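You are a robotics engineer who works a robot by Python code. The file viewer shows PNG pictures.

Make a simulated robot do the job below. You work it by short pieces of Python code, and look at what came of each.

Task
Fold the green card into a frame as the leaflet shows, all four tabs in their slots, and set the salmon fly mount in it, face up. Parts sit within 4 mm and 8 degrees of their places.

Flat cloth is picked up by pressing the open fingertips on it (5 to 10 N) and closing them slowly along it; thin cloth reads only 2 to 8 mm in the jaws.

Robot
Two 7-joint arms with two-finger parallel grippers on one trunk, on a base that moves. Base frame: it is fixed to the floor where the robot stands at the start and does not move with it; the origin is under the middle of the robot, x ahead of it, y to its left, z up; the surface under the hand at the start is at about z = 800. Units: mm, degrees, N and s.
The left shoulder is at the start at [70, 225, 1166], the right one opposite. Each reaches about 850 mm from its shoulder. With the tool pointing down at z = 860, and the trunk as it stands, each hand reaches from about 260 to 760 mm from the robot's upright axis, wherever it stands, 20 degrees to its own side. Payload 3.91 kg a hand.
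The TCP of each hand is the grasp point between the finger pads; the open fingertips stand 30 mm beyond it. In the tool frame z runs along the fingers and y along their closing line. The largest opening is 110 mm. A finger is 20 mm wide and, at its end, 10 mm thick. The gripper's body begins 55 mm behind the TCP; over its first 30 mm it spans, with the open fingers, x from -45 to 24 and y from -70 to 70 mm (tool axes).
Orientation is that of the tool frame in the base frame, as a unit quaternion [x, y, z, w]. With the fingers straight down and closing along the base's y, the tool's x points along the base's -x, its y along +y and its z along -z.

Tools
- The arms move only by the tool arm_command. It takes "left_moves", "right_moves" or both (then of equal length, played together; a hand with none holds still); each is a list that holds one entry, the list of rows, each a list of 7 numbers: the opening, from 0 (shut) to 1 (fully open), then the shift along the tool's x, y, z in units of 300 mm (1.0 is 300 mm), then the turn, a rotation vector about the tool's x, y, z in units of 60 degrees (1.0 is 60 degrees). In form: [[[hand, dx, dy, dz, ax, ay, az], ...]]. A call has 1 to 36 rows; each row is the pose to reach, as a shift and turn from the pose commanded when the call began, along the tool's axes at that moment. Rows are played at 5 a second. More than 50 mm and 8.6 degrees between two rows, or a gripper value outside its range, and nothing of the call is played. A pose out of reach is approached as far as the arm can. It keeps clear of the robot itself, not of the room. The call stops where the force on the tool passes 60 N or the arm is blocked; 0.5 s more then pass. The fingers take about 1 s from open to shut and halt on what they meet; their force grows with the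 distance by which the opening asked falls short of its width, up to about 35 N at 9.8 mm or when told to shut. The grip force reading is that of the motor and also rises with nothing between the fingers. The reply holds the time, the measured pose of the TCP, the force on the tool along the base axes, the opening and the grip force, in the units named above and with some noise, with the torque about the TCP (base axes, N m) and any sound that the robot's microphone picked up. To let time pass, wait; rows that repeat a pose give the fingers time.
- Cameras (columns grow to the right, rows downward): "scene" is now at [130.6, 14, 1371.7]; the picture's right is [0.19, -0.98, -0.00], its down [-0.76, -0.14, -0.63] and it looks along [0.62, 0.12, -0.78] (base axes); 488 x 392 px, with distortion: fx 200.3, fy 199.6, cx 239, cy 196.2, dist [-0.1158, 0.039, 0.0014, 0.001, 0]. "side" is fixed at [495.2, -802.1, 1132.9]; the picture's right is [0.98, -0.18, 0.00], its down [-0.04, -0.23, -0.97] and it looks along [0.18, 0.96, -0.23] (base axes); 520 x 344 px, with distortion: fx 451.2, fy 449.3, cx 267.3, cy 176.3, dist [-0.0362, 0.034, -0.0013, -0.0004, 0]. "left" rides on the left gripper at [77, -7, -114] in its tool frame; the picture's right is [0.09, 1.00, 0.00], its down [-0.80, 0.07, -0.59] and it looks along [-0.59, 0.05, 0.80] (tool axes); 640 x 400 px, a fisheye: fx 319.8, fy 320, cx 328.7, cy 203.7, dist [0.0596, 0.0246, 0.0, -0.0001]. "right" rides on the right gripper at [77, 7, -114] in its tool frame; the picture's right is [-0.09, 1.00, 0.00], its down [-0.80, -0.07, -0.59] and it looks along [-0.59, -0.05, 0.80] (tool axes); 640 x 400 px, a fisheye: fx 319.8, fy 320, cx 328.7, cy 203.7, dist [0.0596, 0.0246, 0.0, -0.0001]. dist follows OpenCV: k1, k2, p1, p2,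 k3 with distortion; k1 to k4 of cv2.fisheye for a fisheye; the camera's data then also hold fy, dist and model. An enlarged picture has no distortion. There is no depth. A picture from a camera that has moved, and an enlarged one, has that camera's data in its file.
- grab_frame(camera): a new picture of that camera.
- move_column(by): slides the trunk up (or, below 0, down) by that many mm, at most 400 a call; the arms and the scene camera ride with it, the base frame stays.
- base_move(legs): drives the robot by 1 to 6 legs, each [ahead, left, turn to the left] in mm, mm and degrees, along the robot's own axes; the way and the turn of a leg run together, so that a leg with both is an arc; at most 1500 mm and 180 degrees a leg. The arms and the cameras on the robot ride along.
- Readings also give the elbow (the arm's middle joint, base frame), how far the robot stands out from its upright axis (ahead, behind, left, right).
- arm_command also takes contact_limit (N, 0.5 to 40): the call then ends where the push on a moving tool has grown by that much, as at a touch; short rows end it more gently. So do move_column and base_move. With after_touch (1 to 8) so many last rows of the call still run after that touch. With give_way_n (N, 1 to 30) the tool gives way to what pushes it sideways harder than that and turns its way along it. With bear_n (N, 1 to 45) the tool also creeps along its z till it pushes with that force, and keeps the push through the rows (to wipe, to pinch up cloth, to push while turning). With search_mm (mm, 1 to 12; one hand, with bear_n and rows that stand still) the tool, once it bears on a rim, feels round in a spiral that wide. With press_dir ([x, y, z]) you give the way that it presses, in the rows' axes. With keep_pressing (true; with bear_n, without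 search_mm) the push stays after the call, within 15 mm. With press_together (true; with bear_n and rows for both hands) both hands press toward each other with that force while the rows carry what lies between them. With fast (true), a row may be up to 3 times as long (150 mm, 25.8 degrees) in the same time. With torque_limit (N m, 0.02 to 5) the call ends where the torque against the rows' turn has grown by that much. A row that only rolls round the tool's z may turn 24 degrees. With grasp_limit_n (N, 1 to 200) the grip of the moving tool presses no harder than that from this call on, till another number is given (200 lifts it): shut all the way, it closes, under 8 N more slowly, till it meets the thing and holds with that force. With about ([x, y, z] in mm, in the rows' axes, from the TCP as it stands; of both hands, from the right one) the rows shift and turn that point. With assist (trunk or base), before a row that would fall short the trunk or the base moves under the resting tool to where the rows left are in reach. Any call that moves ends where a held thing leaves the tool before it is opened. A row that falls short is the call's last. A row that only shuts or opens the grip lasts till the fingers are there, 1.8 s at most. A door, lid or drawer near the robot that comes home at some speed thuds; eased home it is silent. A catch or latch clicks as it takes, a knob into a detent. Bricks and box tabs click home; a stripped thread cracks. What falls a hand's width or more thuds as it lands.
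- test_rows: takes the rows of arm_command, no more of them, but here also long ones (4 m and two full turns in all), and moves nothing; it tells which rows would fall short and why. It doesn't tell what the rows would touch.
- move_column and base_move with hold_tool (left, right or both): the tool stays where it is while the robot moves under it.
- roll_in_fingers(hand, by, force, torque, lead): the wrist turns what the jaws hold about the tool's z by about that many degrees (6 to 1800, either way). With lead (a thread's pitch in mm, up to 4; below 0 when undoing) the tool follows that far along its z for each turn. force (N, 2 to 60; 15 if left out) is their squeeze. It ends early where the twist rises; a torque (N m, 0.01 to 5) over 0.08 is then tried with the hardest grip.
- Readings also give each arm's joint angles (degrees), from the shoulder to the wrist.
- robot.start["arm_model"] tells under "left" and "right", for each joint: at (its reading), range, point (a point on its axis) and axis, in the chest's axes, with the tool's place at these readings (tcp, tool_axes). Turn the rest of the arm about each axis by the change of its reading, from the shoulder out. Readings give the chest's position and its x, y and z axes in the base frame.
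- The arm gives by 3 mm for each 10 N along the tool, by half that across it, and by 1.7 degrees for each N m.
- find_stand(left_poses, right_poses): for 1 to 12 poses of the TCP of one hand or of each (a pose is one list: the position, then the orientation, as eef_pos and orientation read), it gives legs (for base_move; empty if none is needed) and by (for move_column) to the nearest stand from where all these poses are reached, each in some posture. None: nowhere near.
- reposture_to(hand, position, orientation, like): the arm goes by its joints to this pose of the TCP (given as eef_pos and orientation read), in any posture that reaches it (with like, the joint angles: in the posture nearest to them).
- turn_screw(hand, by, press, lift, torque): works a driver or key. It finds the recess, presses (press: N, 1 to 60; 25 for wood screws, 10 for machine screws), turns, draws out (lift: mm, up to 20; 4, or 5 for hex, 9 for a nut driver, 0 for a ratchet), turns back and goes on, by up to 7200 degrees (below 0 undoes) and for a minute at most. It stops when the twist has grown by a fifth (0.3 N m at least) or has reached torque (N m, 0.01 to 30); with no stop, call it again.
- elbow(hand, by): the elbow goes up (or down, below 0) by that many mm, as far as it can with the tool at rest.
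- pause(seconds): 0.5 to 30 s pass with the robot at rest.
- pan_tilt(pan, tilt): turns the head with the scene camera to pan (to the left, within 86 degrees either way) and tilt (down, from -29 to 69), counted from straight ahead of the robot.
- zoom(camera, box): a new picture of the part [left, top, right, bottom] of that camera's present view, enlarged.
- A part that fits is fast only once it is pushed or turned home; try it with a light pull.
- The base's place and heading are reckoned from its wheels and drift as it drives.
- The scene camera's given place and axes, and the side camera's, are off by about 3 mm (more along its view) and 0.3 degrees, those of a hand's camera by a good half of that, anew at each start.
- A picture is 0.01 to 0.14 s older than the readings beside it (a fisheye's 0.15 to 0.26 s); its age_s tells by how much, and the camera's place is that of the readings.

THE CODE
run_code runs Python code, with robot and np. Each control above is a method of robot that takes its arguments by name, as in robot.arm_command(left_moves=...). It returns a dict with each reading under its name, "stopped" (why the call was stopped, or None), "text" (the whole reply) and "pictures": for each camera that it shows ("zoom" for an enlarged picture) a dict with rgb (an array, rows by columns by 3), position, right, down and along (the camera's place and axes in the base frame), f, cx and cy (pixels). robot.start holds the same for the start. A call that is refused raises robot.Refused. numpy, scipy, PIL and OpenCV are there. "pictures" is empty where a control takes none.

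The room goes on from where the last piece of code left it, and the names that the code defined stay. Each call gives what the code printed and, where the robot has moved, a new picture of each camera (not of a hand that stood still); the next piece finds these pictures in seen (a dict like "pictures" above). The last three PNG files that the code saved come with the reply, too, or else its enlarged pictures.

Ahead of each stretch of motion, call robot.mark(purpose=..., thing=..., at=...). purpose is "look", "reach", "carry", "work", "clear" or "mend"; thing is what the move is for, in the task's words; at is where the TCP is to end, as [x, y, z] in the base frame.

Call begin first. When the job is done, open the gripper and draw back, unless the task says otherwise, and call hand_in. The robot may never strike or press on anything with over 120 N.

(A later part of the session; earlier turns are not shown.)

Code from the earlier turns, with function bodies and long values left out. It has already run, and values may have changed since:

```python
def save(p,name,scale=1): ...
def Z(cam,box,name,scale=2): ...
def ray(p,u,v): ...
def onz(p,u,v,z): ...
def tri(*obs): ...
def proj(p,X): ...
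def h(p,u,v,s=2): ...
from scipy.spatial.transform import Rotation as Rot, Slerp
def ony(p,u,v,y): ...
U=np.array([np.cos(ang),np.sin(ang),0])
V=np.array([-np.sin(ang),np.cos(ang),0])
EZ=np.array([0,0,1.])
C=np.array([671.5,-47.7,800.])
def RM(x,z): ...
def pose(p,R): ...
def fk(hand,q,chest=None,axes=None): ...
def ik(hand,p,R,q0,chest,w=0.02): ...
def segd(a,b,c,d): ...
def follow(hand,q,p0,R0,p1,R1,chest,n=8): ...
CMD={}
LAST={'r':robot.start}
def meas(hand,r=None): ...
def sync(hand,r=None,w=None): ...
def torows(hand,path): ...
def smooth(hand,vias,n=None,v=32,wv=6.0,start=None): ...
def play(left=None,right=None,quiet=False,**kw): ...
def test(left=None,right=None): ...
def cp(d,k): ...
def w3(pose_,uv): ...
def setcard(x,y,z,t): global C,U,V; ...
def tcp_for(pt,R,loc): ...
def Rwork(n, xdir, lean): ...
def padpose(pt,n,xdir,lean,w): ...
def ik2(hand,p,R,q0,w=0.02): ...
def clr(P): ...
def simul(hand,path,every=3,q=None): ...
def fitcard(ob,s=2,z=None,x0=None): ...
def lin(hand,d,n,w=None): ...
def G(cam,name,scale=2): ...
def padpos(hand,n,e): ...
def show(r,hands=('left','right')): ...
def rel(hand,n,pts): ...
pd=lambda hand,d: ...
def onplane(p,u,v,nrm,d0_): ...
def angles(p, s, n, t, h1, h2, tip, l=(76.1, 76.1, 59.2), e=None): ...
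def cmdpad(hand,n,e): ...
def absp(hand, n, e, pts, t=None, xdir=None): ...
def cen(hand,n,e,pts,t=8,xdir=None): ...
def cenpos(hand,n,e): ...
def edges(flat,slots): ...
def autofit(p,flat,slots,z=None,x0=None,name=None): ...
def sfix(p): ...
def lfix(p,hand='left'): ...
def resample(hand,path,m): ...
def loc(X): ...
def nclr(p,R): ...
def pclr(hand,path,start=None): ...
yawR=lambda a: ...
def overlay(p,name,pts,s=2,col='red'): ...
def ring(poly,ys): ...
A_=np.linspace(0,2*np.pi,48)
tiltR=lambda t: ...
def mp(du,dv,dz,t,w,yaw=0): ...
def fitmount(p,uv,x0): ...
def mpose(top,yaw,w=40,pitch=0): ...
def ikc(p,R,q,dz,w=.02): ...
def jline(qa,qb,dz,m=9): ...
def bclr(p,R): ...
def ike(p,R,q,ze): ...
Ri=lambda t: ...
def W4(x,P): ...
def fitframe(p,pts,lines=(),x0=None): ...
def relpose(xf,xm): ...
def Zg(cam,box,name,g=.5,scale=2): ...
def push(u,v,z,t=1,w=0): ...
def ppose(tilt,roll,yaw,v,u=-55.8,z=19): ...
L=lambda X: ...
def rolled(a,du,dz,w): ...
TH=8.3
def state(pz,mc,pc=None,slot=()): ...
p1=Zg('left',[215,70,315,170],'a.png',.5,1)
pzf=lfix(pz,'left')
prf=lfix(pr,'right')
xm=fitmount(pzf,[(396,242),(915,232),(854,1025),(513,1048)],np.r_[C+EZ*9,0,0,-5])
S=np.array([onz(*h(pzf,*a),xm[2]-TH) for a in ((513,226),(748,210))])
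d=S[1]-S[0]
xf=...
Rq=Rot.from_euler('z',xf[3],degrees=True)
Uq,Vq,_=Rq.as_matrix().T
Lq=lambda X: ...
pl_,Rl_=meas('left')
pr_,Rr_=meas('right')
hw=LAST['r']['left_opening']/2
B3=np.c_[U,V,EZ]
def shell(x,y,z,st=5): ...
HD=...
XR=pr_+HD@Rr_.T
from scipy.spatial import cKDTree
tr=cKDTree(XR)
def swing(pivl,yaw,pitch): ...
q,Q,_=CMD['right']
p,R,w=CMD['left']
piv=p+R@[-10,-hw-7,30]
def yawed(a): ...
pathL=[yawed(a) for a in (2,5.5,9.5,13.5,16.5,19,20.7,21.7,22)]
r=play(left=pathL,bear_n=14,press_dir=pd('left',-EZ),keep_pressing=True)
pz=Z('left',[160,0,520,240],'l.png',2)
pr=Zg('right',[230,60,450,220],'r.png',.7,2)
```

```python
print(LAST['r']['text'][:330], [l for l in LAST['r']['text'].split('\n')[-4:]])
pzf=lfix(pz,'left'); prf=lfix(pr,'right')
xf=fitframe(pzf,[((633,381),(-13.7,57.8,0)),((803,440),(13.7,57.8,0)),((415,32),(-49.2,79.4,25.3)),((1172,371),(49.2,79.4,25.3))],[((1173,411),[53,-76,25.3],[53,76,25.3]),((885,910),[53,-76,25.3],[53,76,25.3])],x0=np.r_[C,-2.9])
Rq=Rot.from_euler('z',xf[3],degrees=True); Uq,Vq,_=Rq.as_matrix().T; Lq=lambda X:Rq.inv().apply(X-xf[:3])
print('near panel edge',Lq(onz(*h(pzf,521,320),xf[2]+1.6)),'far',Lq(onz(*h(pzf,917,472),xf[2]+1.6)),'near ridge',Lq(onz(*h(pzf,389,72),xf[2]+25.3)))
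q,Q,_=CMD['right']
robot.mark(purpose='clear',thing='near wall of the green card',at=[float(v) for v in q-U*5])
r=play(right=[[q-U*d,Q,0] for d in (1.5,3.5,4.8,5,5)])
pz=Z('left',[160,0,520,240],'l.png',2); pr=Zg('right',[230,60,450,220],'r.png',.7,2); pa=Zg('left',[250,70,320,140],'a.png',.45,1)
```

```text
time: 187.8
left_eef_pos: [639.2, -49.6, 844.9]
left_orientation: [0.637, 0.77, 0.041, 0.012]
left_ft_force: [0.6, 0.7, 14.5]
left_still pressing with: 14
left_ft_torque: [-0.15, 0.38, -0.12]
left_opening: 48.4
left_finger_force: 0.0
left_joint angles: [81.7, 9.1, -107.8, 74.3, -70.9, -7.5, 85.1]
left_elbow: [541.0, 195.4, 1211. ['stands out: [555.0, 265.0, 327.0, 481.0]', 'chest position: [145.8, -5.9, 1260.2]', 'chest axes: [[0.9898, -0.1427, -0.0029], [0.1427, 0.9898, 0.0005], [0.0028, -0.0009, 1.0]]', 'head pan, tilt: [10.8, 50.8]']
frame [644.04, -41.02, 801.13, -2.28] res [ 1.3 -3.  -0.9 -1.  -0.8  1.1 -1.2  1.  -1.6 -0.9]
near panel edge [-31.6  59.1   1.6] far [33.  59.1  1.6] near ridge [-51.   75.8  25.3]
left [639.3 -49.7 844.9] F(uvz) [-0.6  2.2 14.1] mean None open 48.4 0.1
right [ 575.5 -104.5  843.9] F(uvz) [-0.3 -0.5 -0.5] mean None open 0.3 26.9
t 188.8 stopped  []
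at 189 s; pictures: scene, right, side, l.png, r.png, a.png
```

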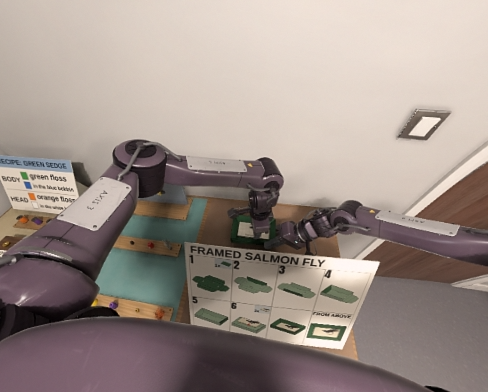

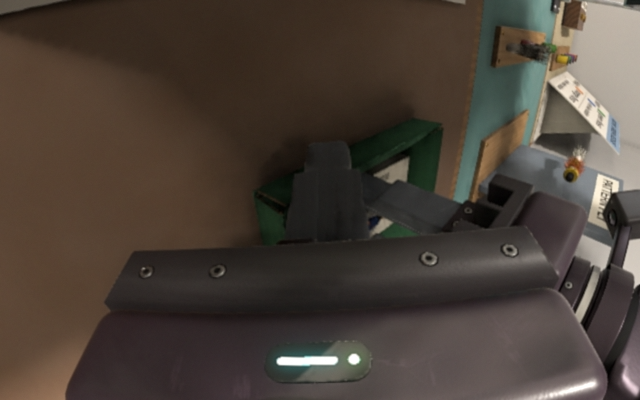

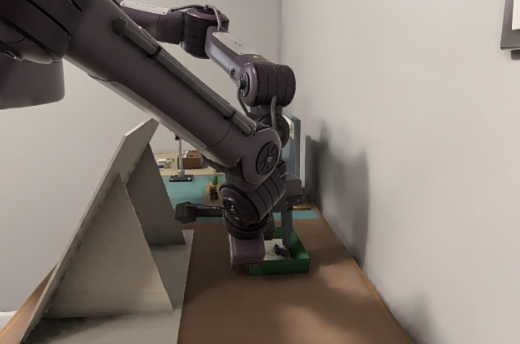

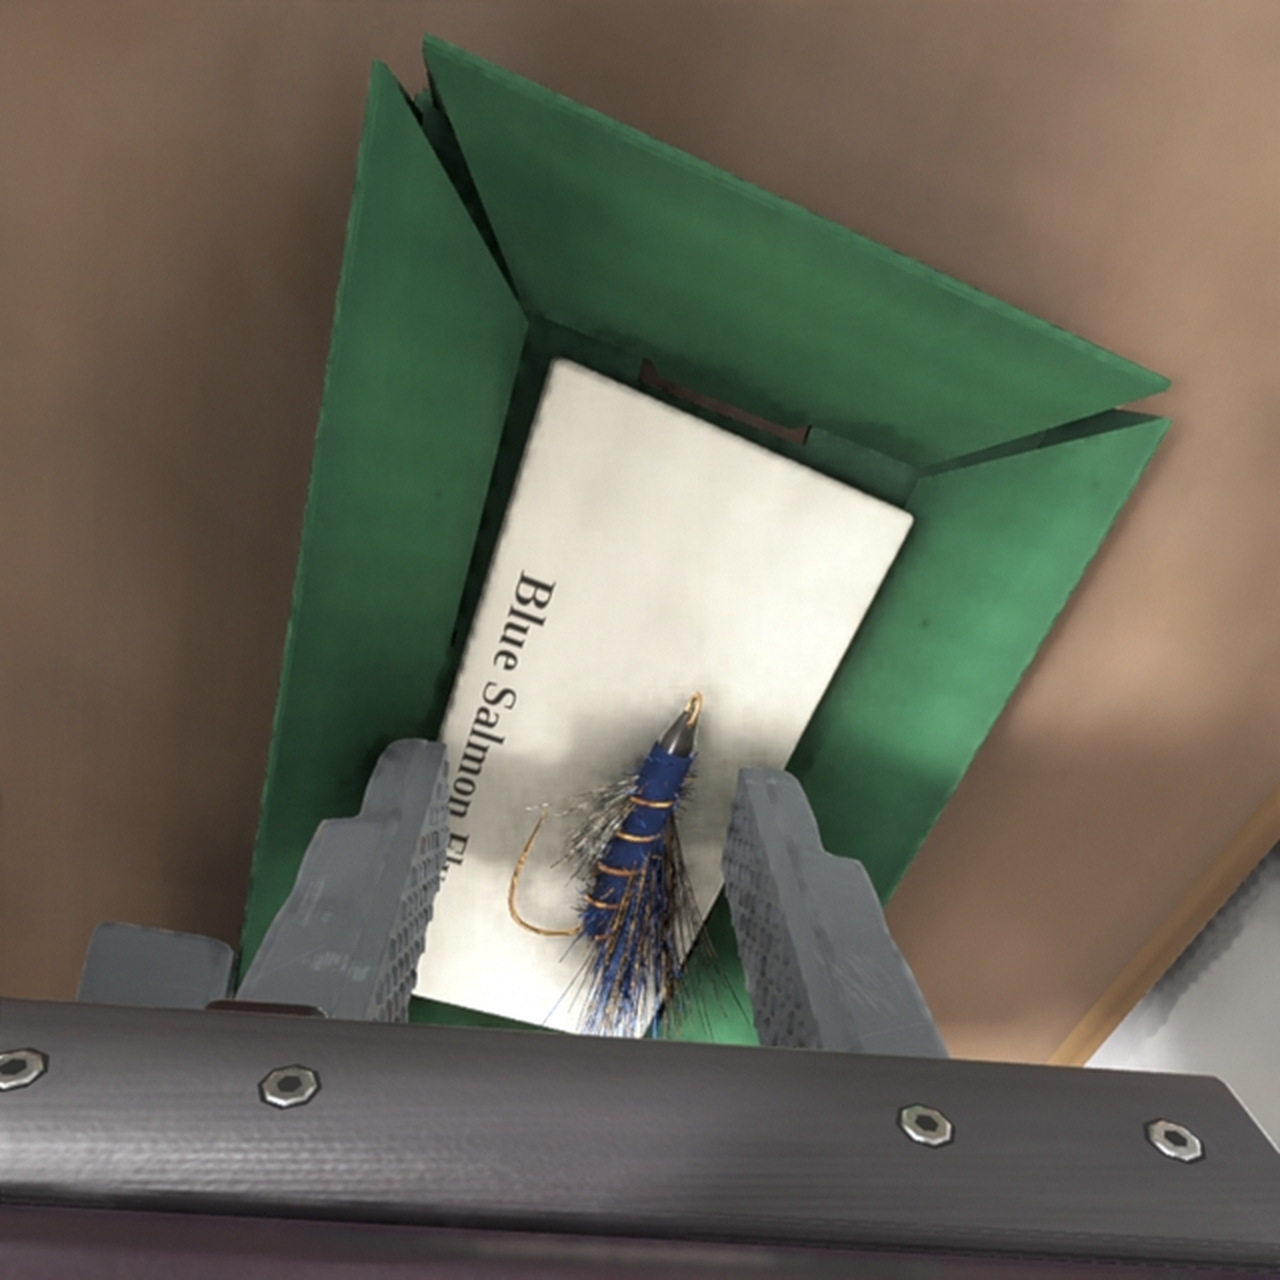

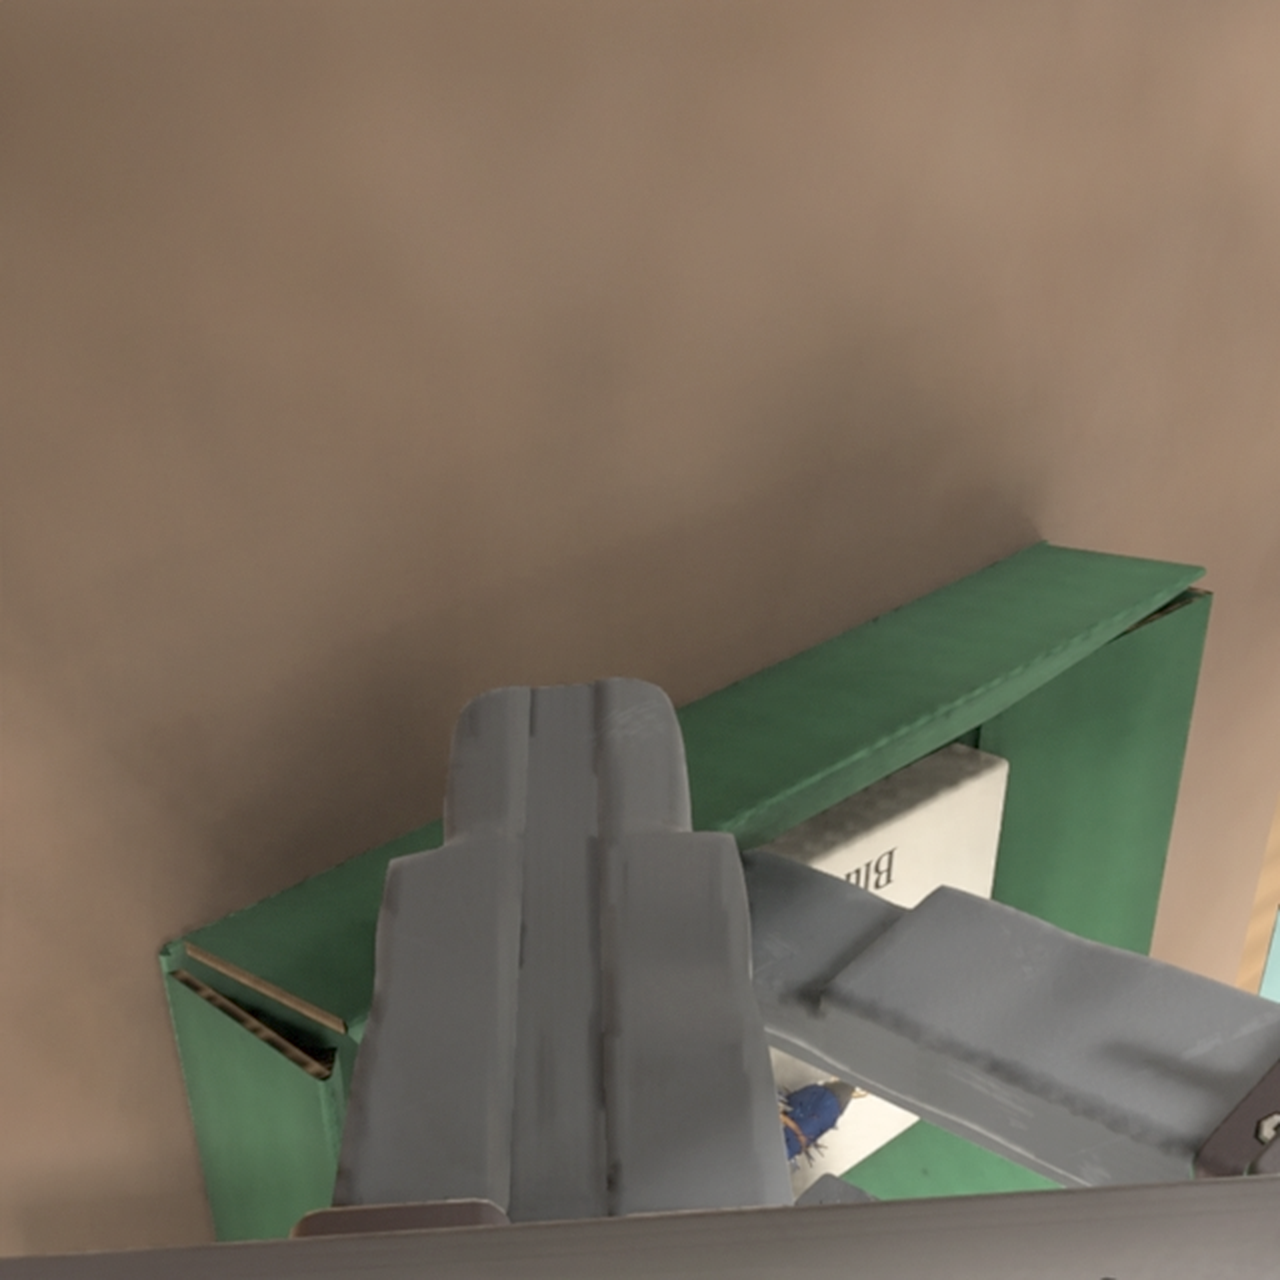

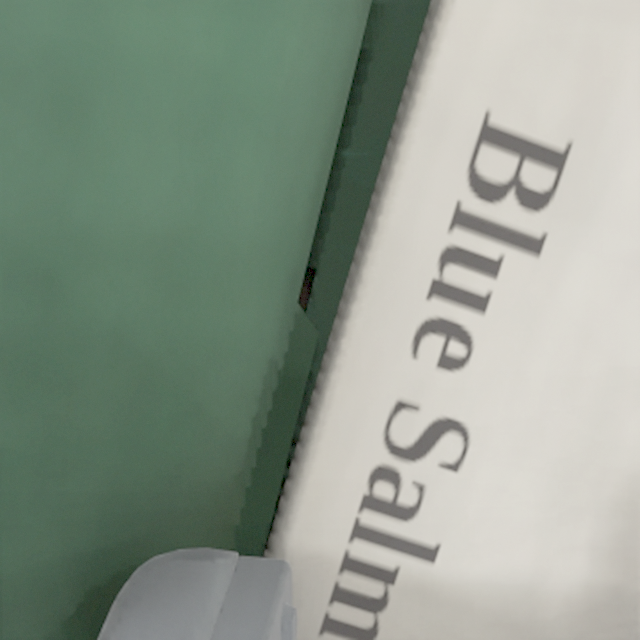

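```python
pzf=lfix(pz,'left')
xf=fitframe(pzf,[((638,383),(-13.7,57.8,0)),((805,446),(13.7,57.8,0)),((425,34),(-49.2,79.4,25.3)),((1172,381),(49.2,79.4,25.3))],[((1173,422),[53,-76,25.3],[53,76,25.3]),((885,905),[53,-76,25.3],[53,76,25.3])],x0=np.r_[C,-2.9])
Rq=Rot.from_euler('z',xf[3],degrees=True); Uq,Vq,_=Rq.as_matrix().T; Lq=lambda X:Rq.inv().apply(X-xf[:3])
print('mount corners',[Lq(onz(*h(pzf,*a),xf[2]+8.5)) for a in ((554,357),(914,516),(413,995))])
print('near ridge',Lq(onz(*h(pzf,372,60),xf[2]+25.3)),'edge',Lq(onz(*h(pzf,528,322),xf[2]+4)))
p_,R_=meas('left'); hw=LAST['r']['left_opening']/2
for nm,y in (('near outer',-hw-10),('near pad',-hw),('far pad',hw)): print(nm,[Lq(p_+R_@[x,y+.7,30]) for x in (-10,10)])
pl_,Rl_=meas('left'); pr_,Rr_=meas('right'); tr=cKDTree(pr_+U*4+HD@Rr_.T)
for y_ in (0,6,10,14): swing([-10,-hw-7,30],y_,0)
pq=Zg('scene',[222,200,292,256],'q.png',.6); pa=Zg('left',[225,100,305,180],'a.png',.45,2); pb=Zg('right',[345,160,425,240],'b.png',.5,2)
```

```text
frame [643.79, -41.11, 801.67, -2.86] res [ 0.9 -2.7 -0.7 -1.5 -0.6  0.9 -1.3  1.3 -1.2 -1.5]
mount corners [array([-27. ,  56.4,   8.5]), array([32.2, 54.3,  8.5]), array([-21.7, -57.4,   8.5])]
near ridge [-53.9  75.8  25.3] edge [-31.4  59.1   4. ]
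near outer [array([-32.2, -24.8,  10.4]), array([-37. ,  -5.4,  11.2])]
near pad [array([-22.5, -22.5,  11.2]), array([-27.3,  -3.1,  11.9])]
far pad [array([ 24.4, -11. ,  14.9]), array([19.6,  8.4, 15.6])]
yaw 0 pitch 0 clr 5 [[-33.4, -23.3, 10.1], [-38.2, -3.9, 10.9], [34.8, -6.6, 15.5], [30.0, 12.8, 16.2], [19.3, 10.2, 15.4]]
yaw 6 pitch 0 clr 2 [[-33.3, -23.6, 10.1], [-40.1, -4.8, 10.9], [32.7, 0.1, 15.5], [25.9, 18.9, 16.2], [15.6, 15.2, 15.4]]
yaw 10 pitch 0 clr 1 [[-33.2, -23.9, 10.1], [-41.3, -5.6, 10.9], [31.0, 4.5, 15.5], [22.9, 22.7, 16.2], [12.9, 18.3, 15.4]]
yaw 14 pitch 0 clr 1 [[-33.1, -24.1, 10.1], [-42.5, -6.4, 10.9], [29.0, 8.7, 15.5], [19.6, 26.3, 16.2], [9.9, 21.2, 15.4]]
at 189 s; pictures: q.png, a.png, b.png
```

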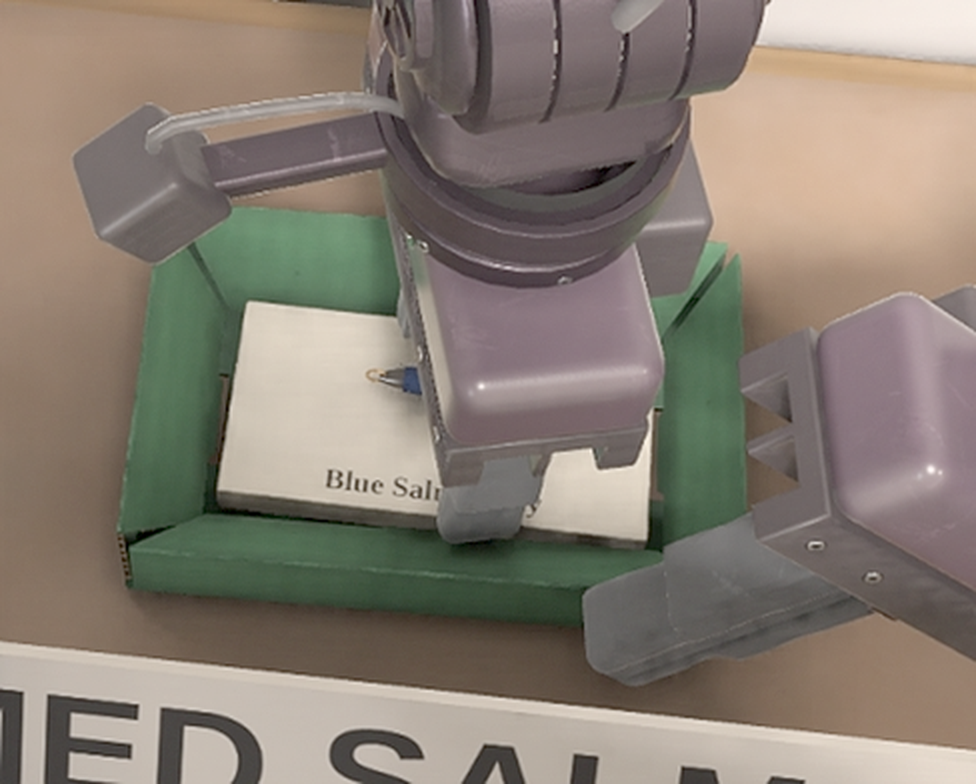

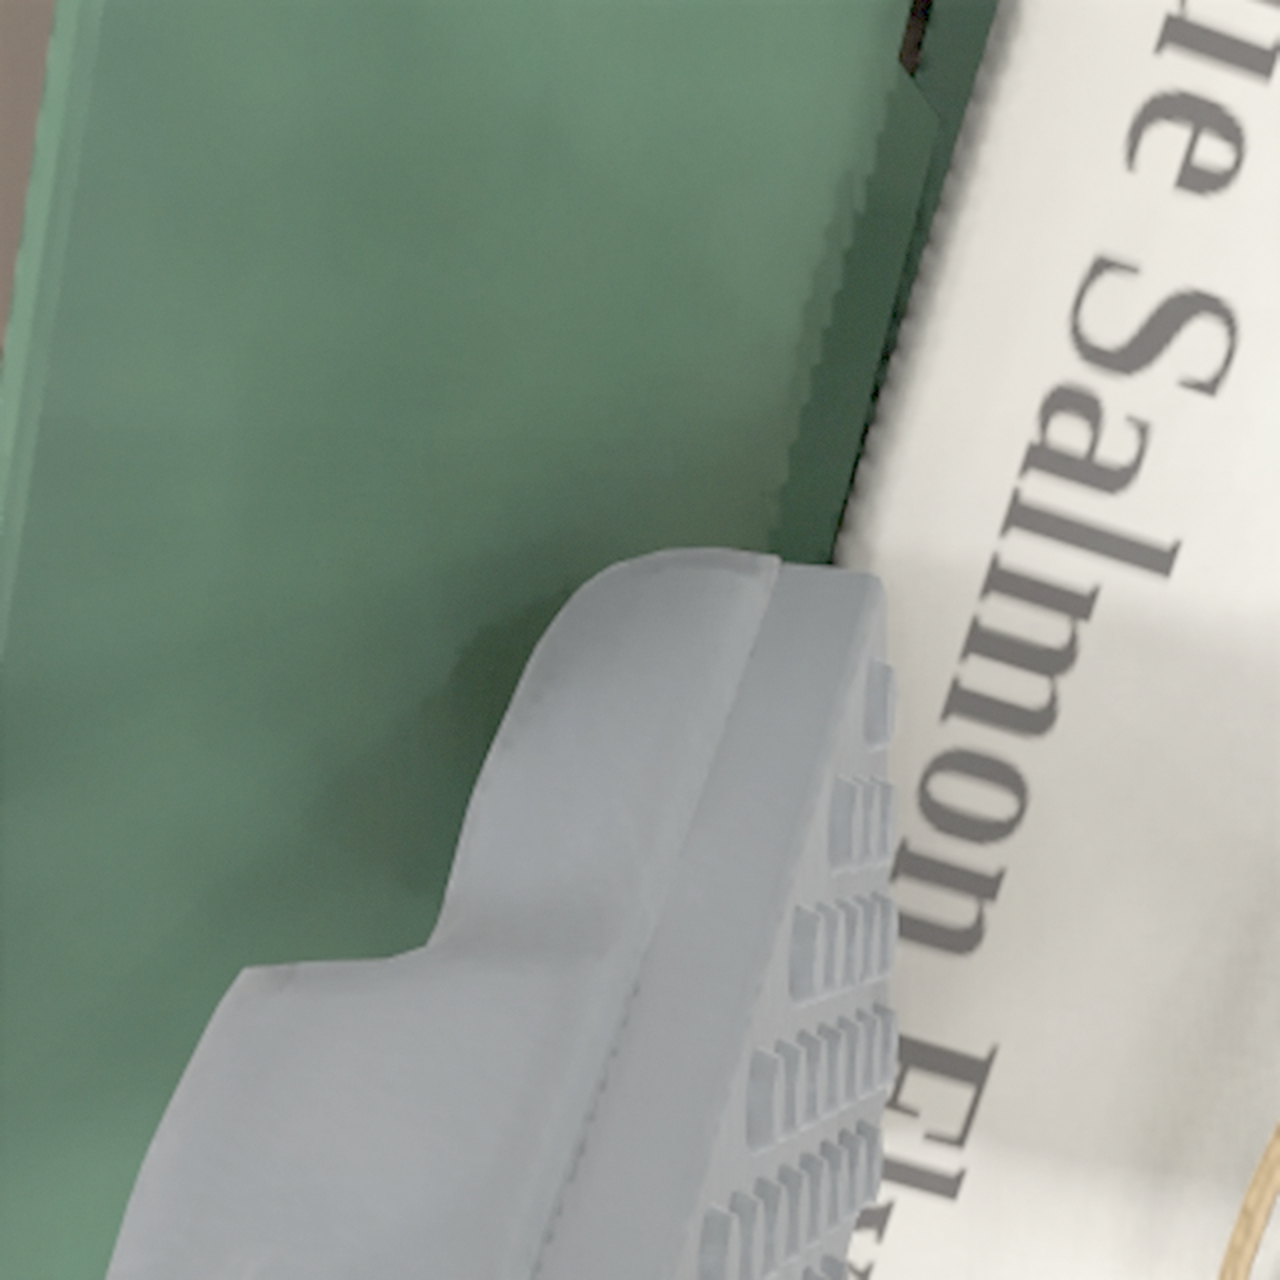

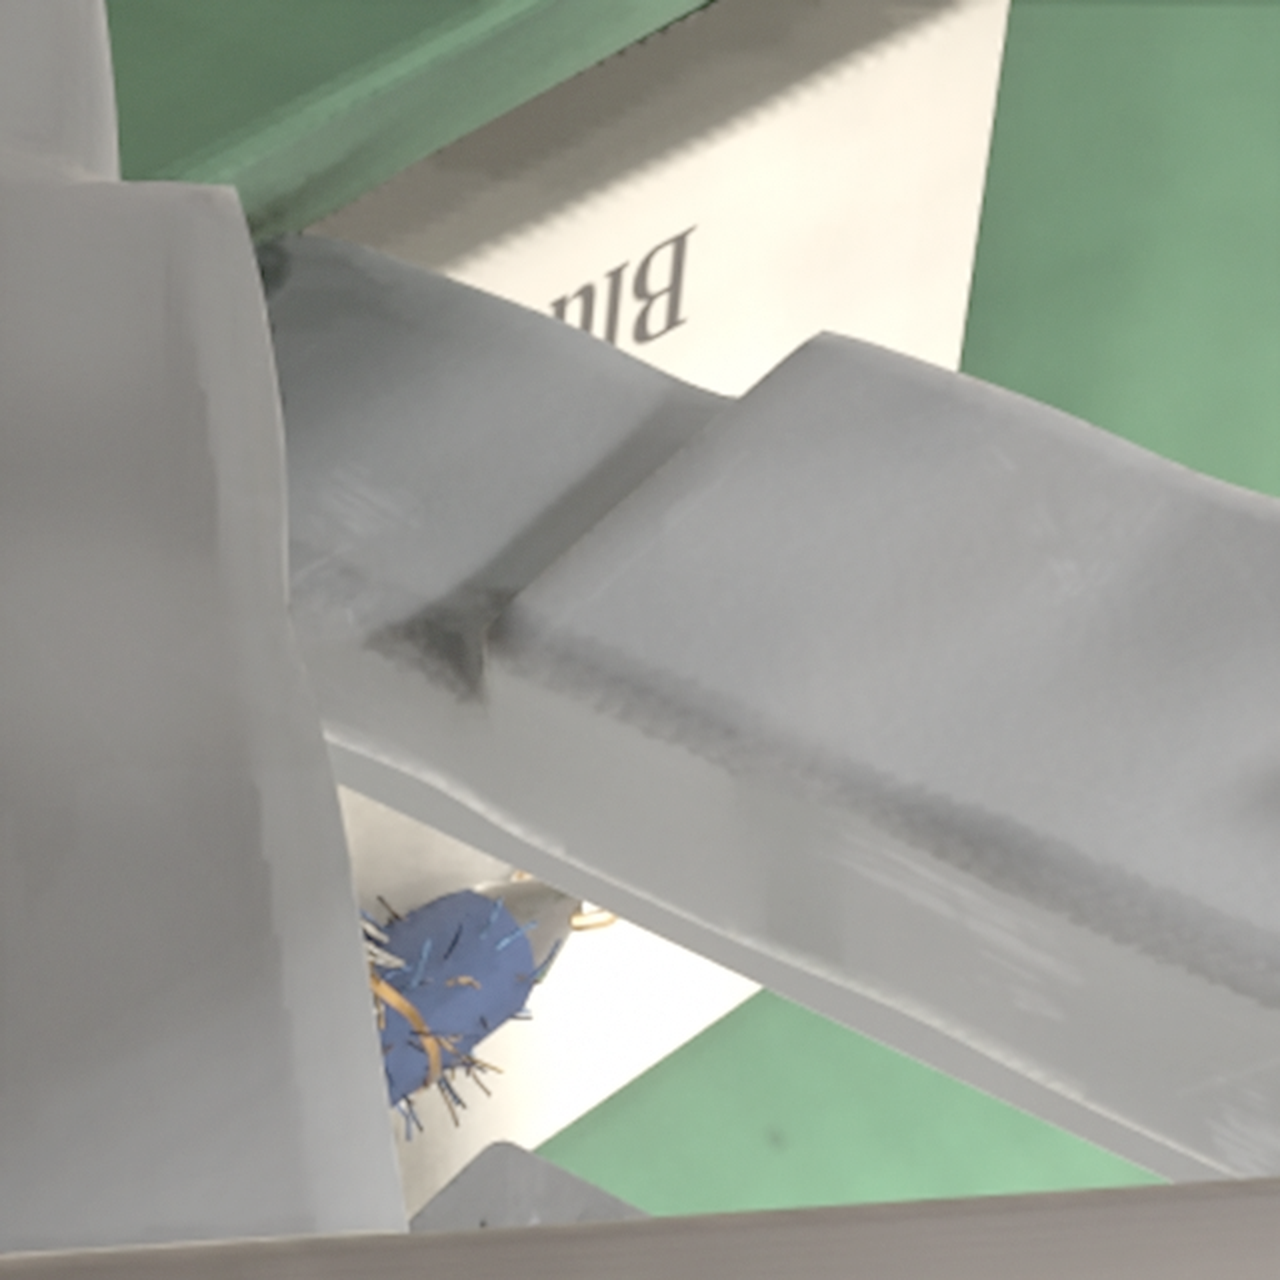

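```python
p,R,w=CMD['left']; piv=p+R@[-10,-hw-7,30]
pathL=[yawed(a) for a in (2,5,7.5,9)]
robot.mark(purpose='mend',thing='near tab of the green card',at=[float(v) for v in pathL[-1][0]])
r=play(left=pathL,bear_n=15,press_dir=pd('left',-EZ),keep_pressing=True); print(r['left_ft_torque'])
q,Q,_=CMD['right']
pathR=[[q+U*d,Q,0] for d in (1.5,3,4.2,5.2,5.8,6,6)]
robot.mark(purpose='mend',thing='near wall of the green card',at=[float(v) for v in pathR[-1][0]])
r=play(right=pathR,contact_limit=6)
pz=Z('left',[180,0,540,240],'l.png',2); pr=Zg('right',[230,60,450,220],'r.png',.7,2); pa=Zg('left',[250,70,320,140],'a.png',.45,1)
```

```text
left [637.1 -44.8 844.3] F(uvz) [ 1.7  1.6 13.9] mean None open 48.1 0.1
right [ 576.  -104.7  844.6] F(uvz) [-3.3 -0.7  0.5] mean None open 0.3 27.4
t 190.1 stopped  []
[-0.21, 0.22, -0.13]
left [637.  -44.7 844.3] F(uvz) [ 3.   3.2 16.9] mean None open 48.1 0.0
right [ 578.4 -104.   845.8] F(uvz) [-4.1 -0.3  1.6] mean None open 0.3 27.3
t 191.7 stopped  []
at 192 s; pictures: scene, left, side, l.png, r.png, a.png
```

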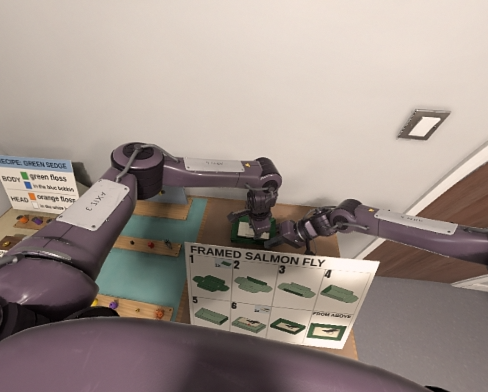

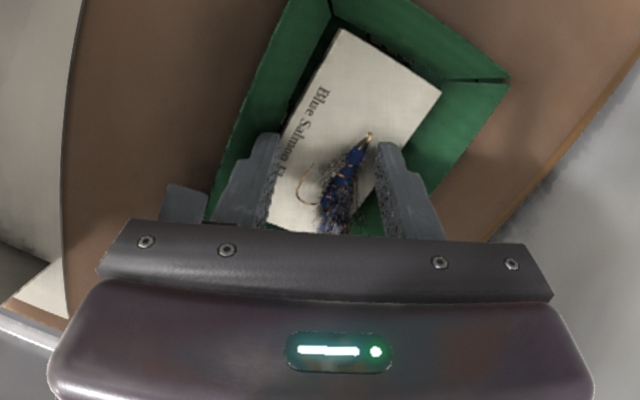

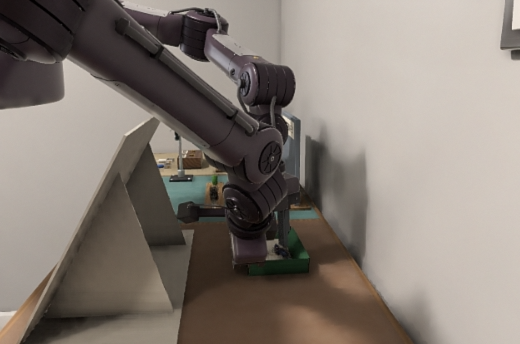

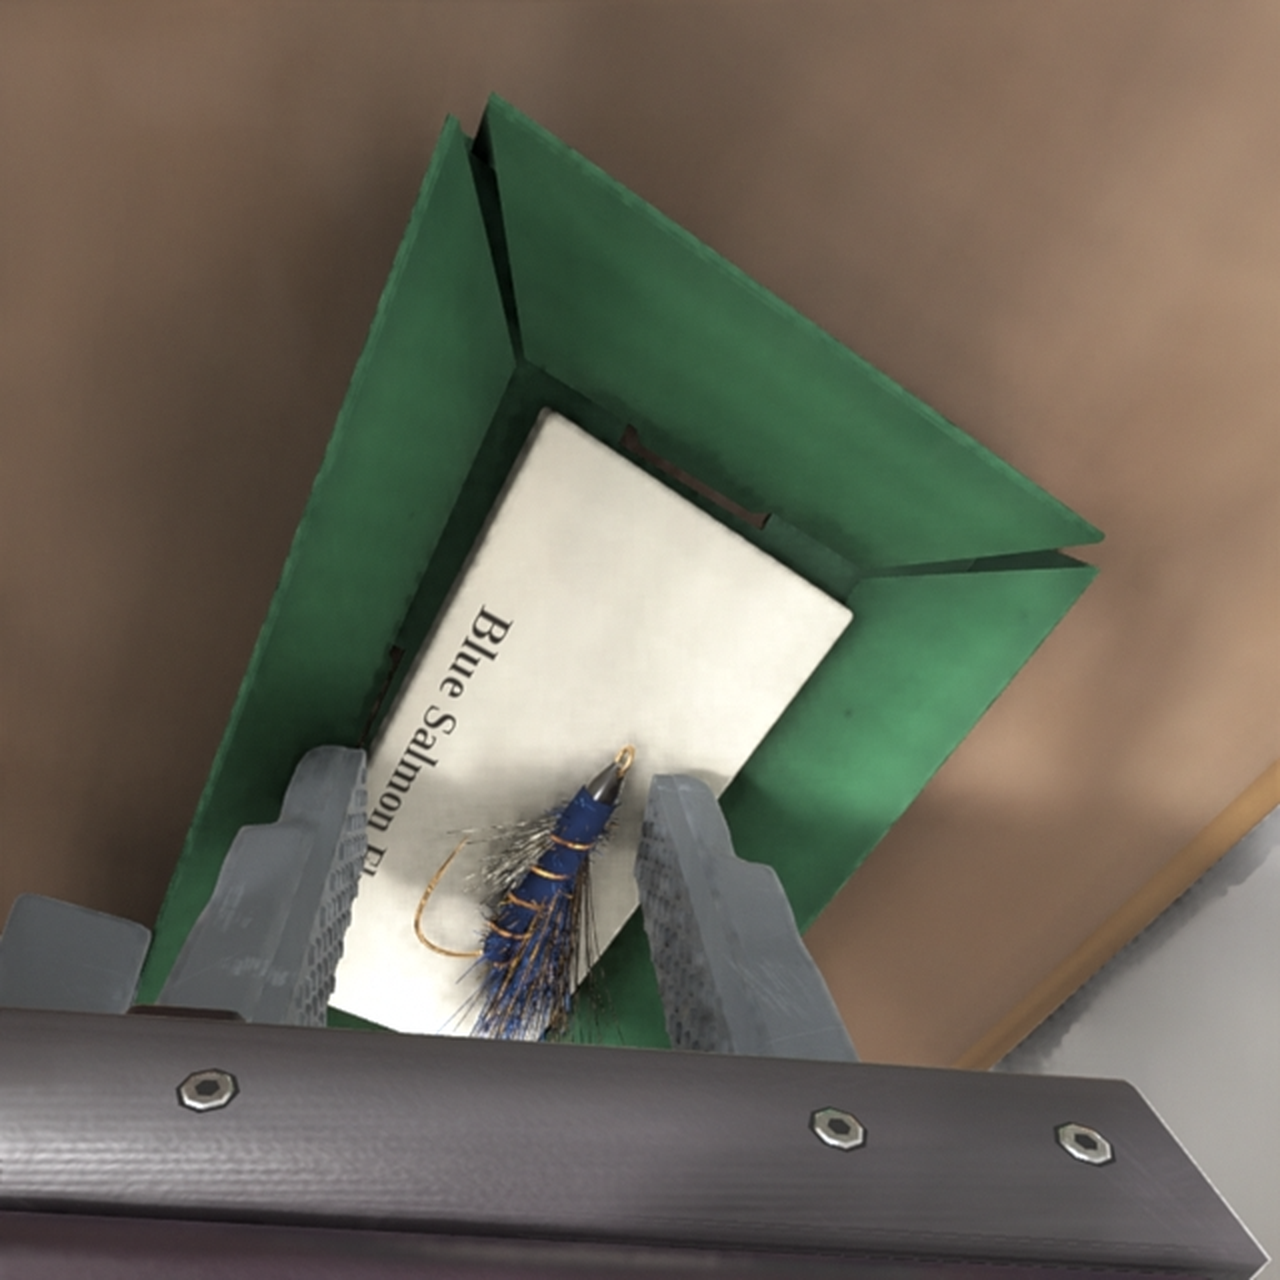

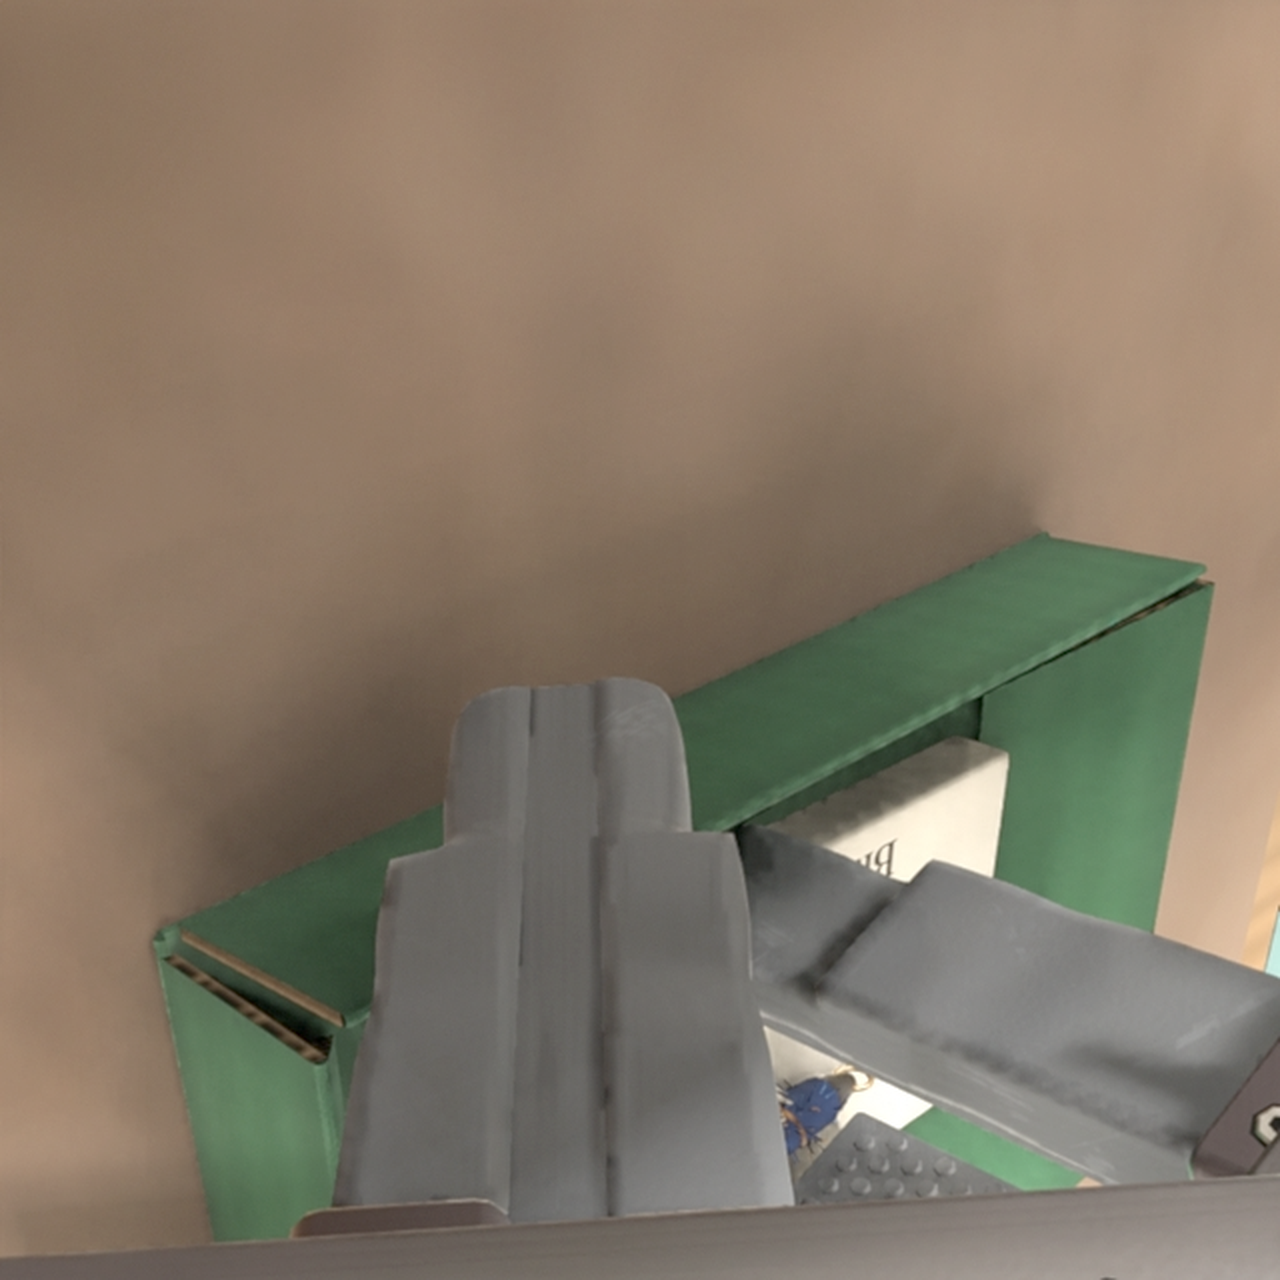

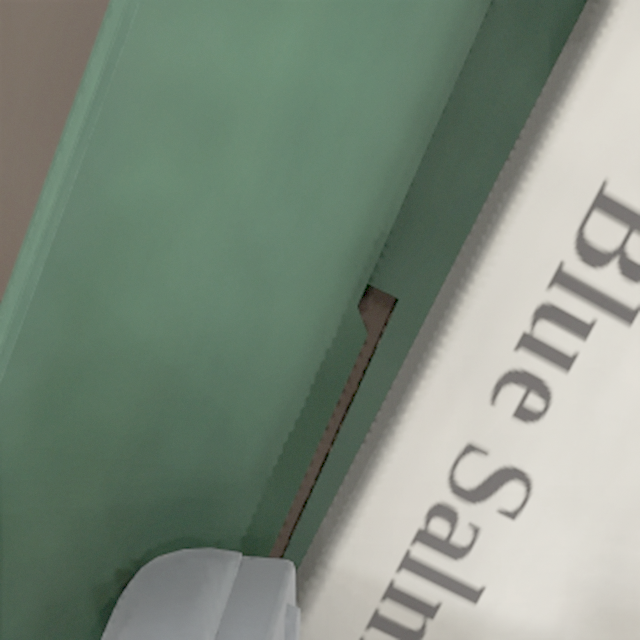

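```python
pzf=lfix(pz,'left'); prf=lfix(pr,'right'); paf=lfix(pa,'left')
xf=fitframe(prf,[((154,938),(-51.6,-78.6,-1)),((1045,532),(-51.6,78.6,-1)),((324,1063),(-49.2,-78.4,25.5)),((1214,584),(-49.2,78.4,25.5))])
Rq=Rot.from_euler('z',xf[3],degrees=True); Uq,Vq,_=Rq.as_matrix().T; Lq=lambda X:Rq.inv().apply(X-xf[:3])
print('ridge',Lq(onplane(*h(prf,344,1017),Vq,xf[:3]@Vq-76.1)),Lq(onplane(*h(prf,1206,565),Vq,xf[:3]@Vq+76.1)))
xf=fitframe(pzf,[((620,446),(-13.7,57.8,0)),((762,529),(13.7,57.8,0)),((492,93),(-49.2,79.4,25.3)),((1105,537),(49.2,79.4,25.3)),((405,650),(-30.8,13.7,0))],[((1100,571),[53,-76,25.3],[53,76,25.3]),((802,935),[53,-76,25.3],[53,76,25.3])],x0=np.r_[C,-2.9])
Rq=Rot.from_euler('z',xf[3],degrees=True); Uq,Vq,_=Rq.as_matrix().T; Lq=lambda X:Rq.inv().apply(X-xf[:3])
print('near edge',Lq(onz(*h(pzf,517,366),xf[2]+1.6)),'near ridge',Lq(onz(*h(pzf,448,113),xf[2]+25.3)))
print('slot corner',Lq(onz(*h(paf,397,300,1),xf[2])),'tab root',Lq(onz(*h(paf,358,308,1),xf[2]+1.6)),'tab tip',Lq(onz(*h(paf,368,336,1),xf[2]-.3)))
```

```text
frame [644.09, -43.3, 801.61, -2.81] res [-1.1 -0.3  1.6 -0.7  1.2  0.3 -1.7  0.5]
ridge [-53.1 -76.1  25.8] [-52.7  76.1  25.4]
frame [644.72, -41.18, 801.6, -2.94] res [ 0.8 -2.4 -0.  -0.6 -0.5  1.  -1.2  0.3 -0.5 -0.2 -1.3 -0.9]
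near edge [-32.9  59.    1.6] near ridge [-52.7  75.9  25.3]
slot corner [-30.6  13.5   0. ] tab root [-32.8  12.4   1.6] tab tip [-31.3  10.4  -0.3]
at 192 s; pictures: none, as the robot has not moved
```

```python
p,R,w=CMD['left']; piv=p+R@[-10,-hw-7,30]
ex=R[:,0]*[1,1,0]; ex/=np.linalg.norm(ex); ey=np.cross(ex,EZ)
def leaned(t,yaw=2.5,pitch=2,roll=2):
    Qz=(Rot.from_euler('z',yaw*t,degrees=True)*Rot.from_rotvec(-np.radians(pitch*t)*ey-np.radians(roll*t)*ex)).as_matrix(); return [piv+Qz@(p-piv),Qz@R,49.5]
for t in (0,1):
    a,b,_=leaned(t); print([((a+b@[x,y+.7,30]-C)@B3).round(1).tolist() for x,y in ((10,-hw-11),(10,-hw),(10,hw))])
pathL=[leaned(t) for t in (.3,.6,.85,1)]
robot.mark(purpose='mend',thing='near tab of the green card',at=[float(v) for v in pathL[-1][0]])
r=play(left=pathL,bear_n=15,press_dir=pd('left',-EZ),keep_pressing=True)
if 'click' not in r['text']:
    q,Q,_=CMD['right']
    r=play(right=[[q+U*d,Q,0] for d in (.6,1.2,1.6,1.6)],contact_limit=6)
pz=Z('left',[180,0,540,240],'l.png',2); pr=Zg('right',[230,60,450,220],'r.png',.7,2); pa=Zg('left',[250,70,320,140],'a.png',.45,1)
```

```text
[[-40.7, -4.4, 10.2], [-30.6, -0.2, 11.1], [14.1, 18.1, 14.6]]
[[-41.5, -4.9, 9.4], [-31.6, -0.2, 10.6], [12.0, 20.1, 15.9]]
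left [636.1 -42.3 843.9] F(uvz) [ 2.6  1.6 16.3] mean None open 48.1 0.0
right [ 578.6 -104.   845.7] F(uvz) [-3.  -1.2  1. ] mean None open 0.3 27.5
t 192.7 stopped  ['heard: click']
at 193 s; pictures: scene, side, l.png, r.png, a.png
```

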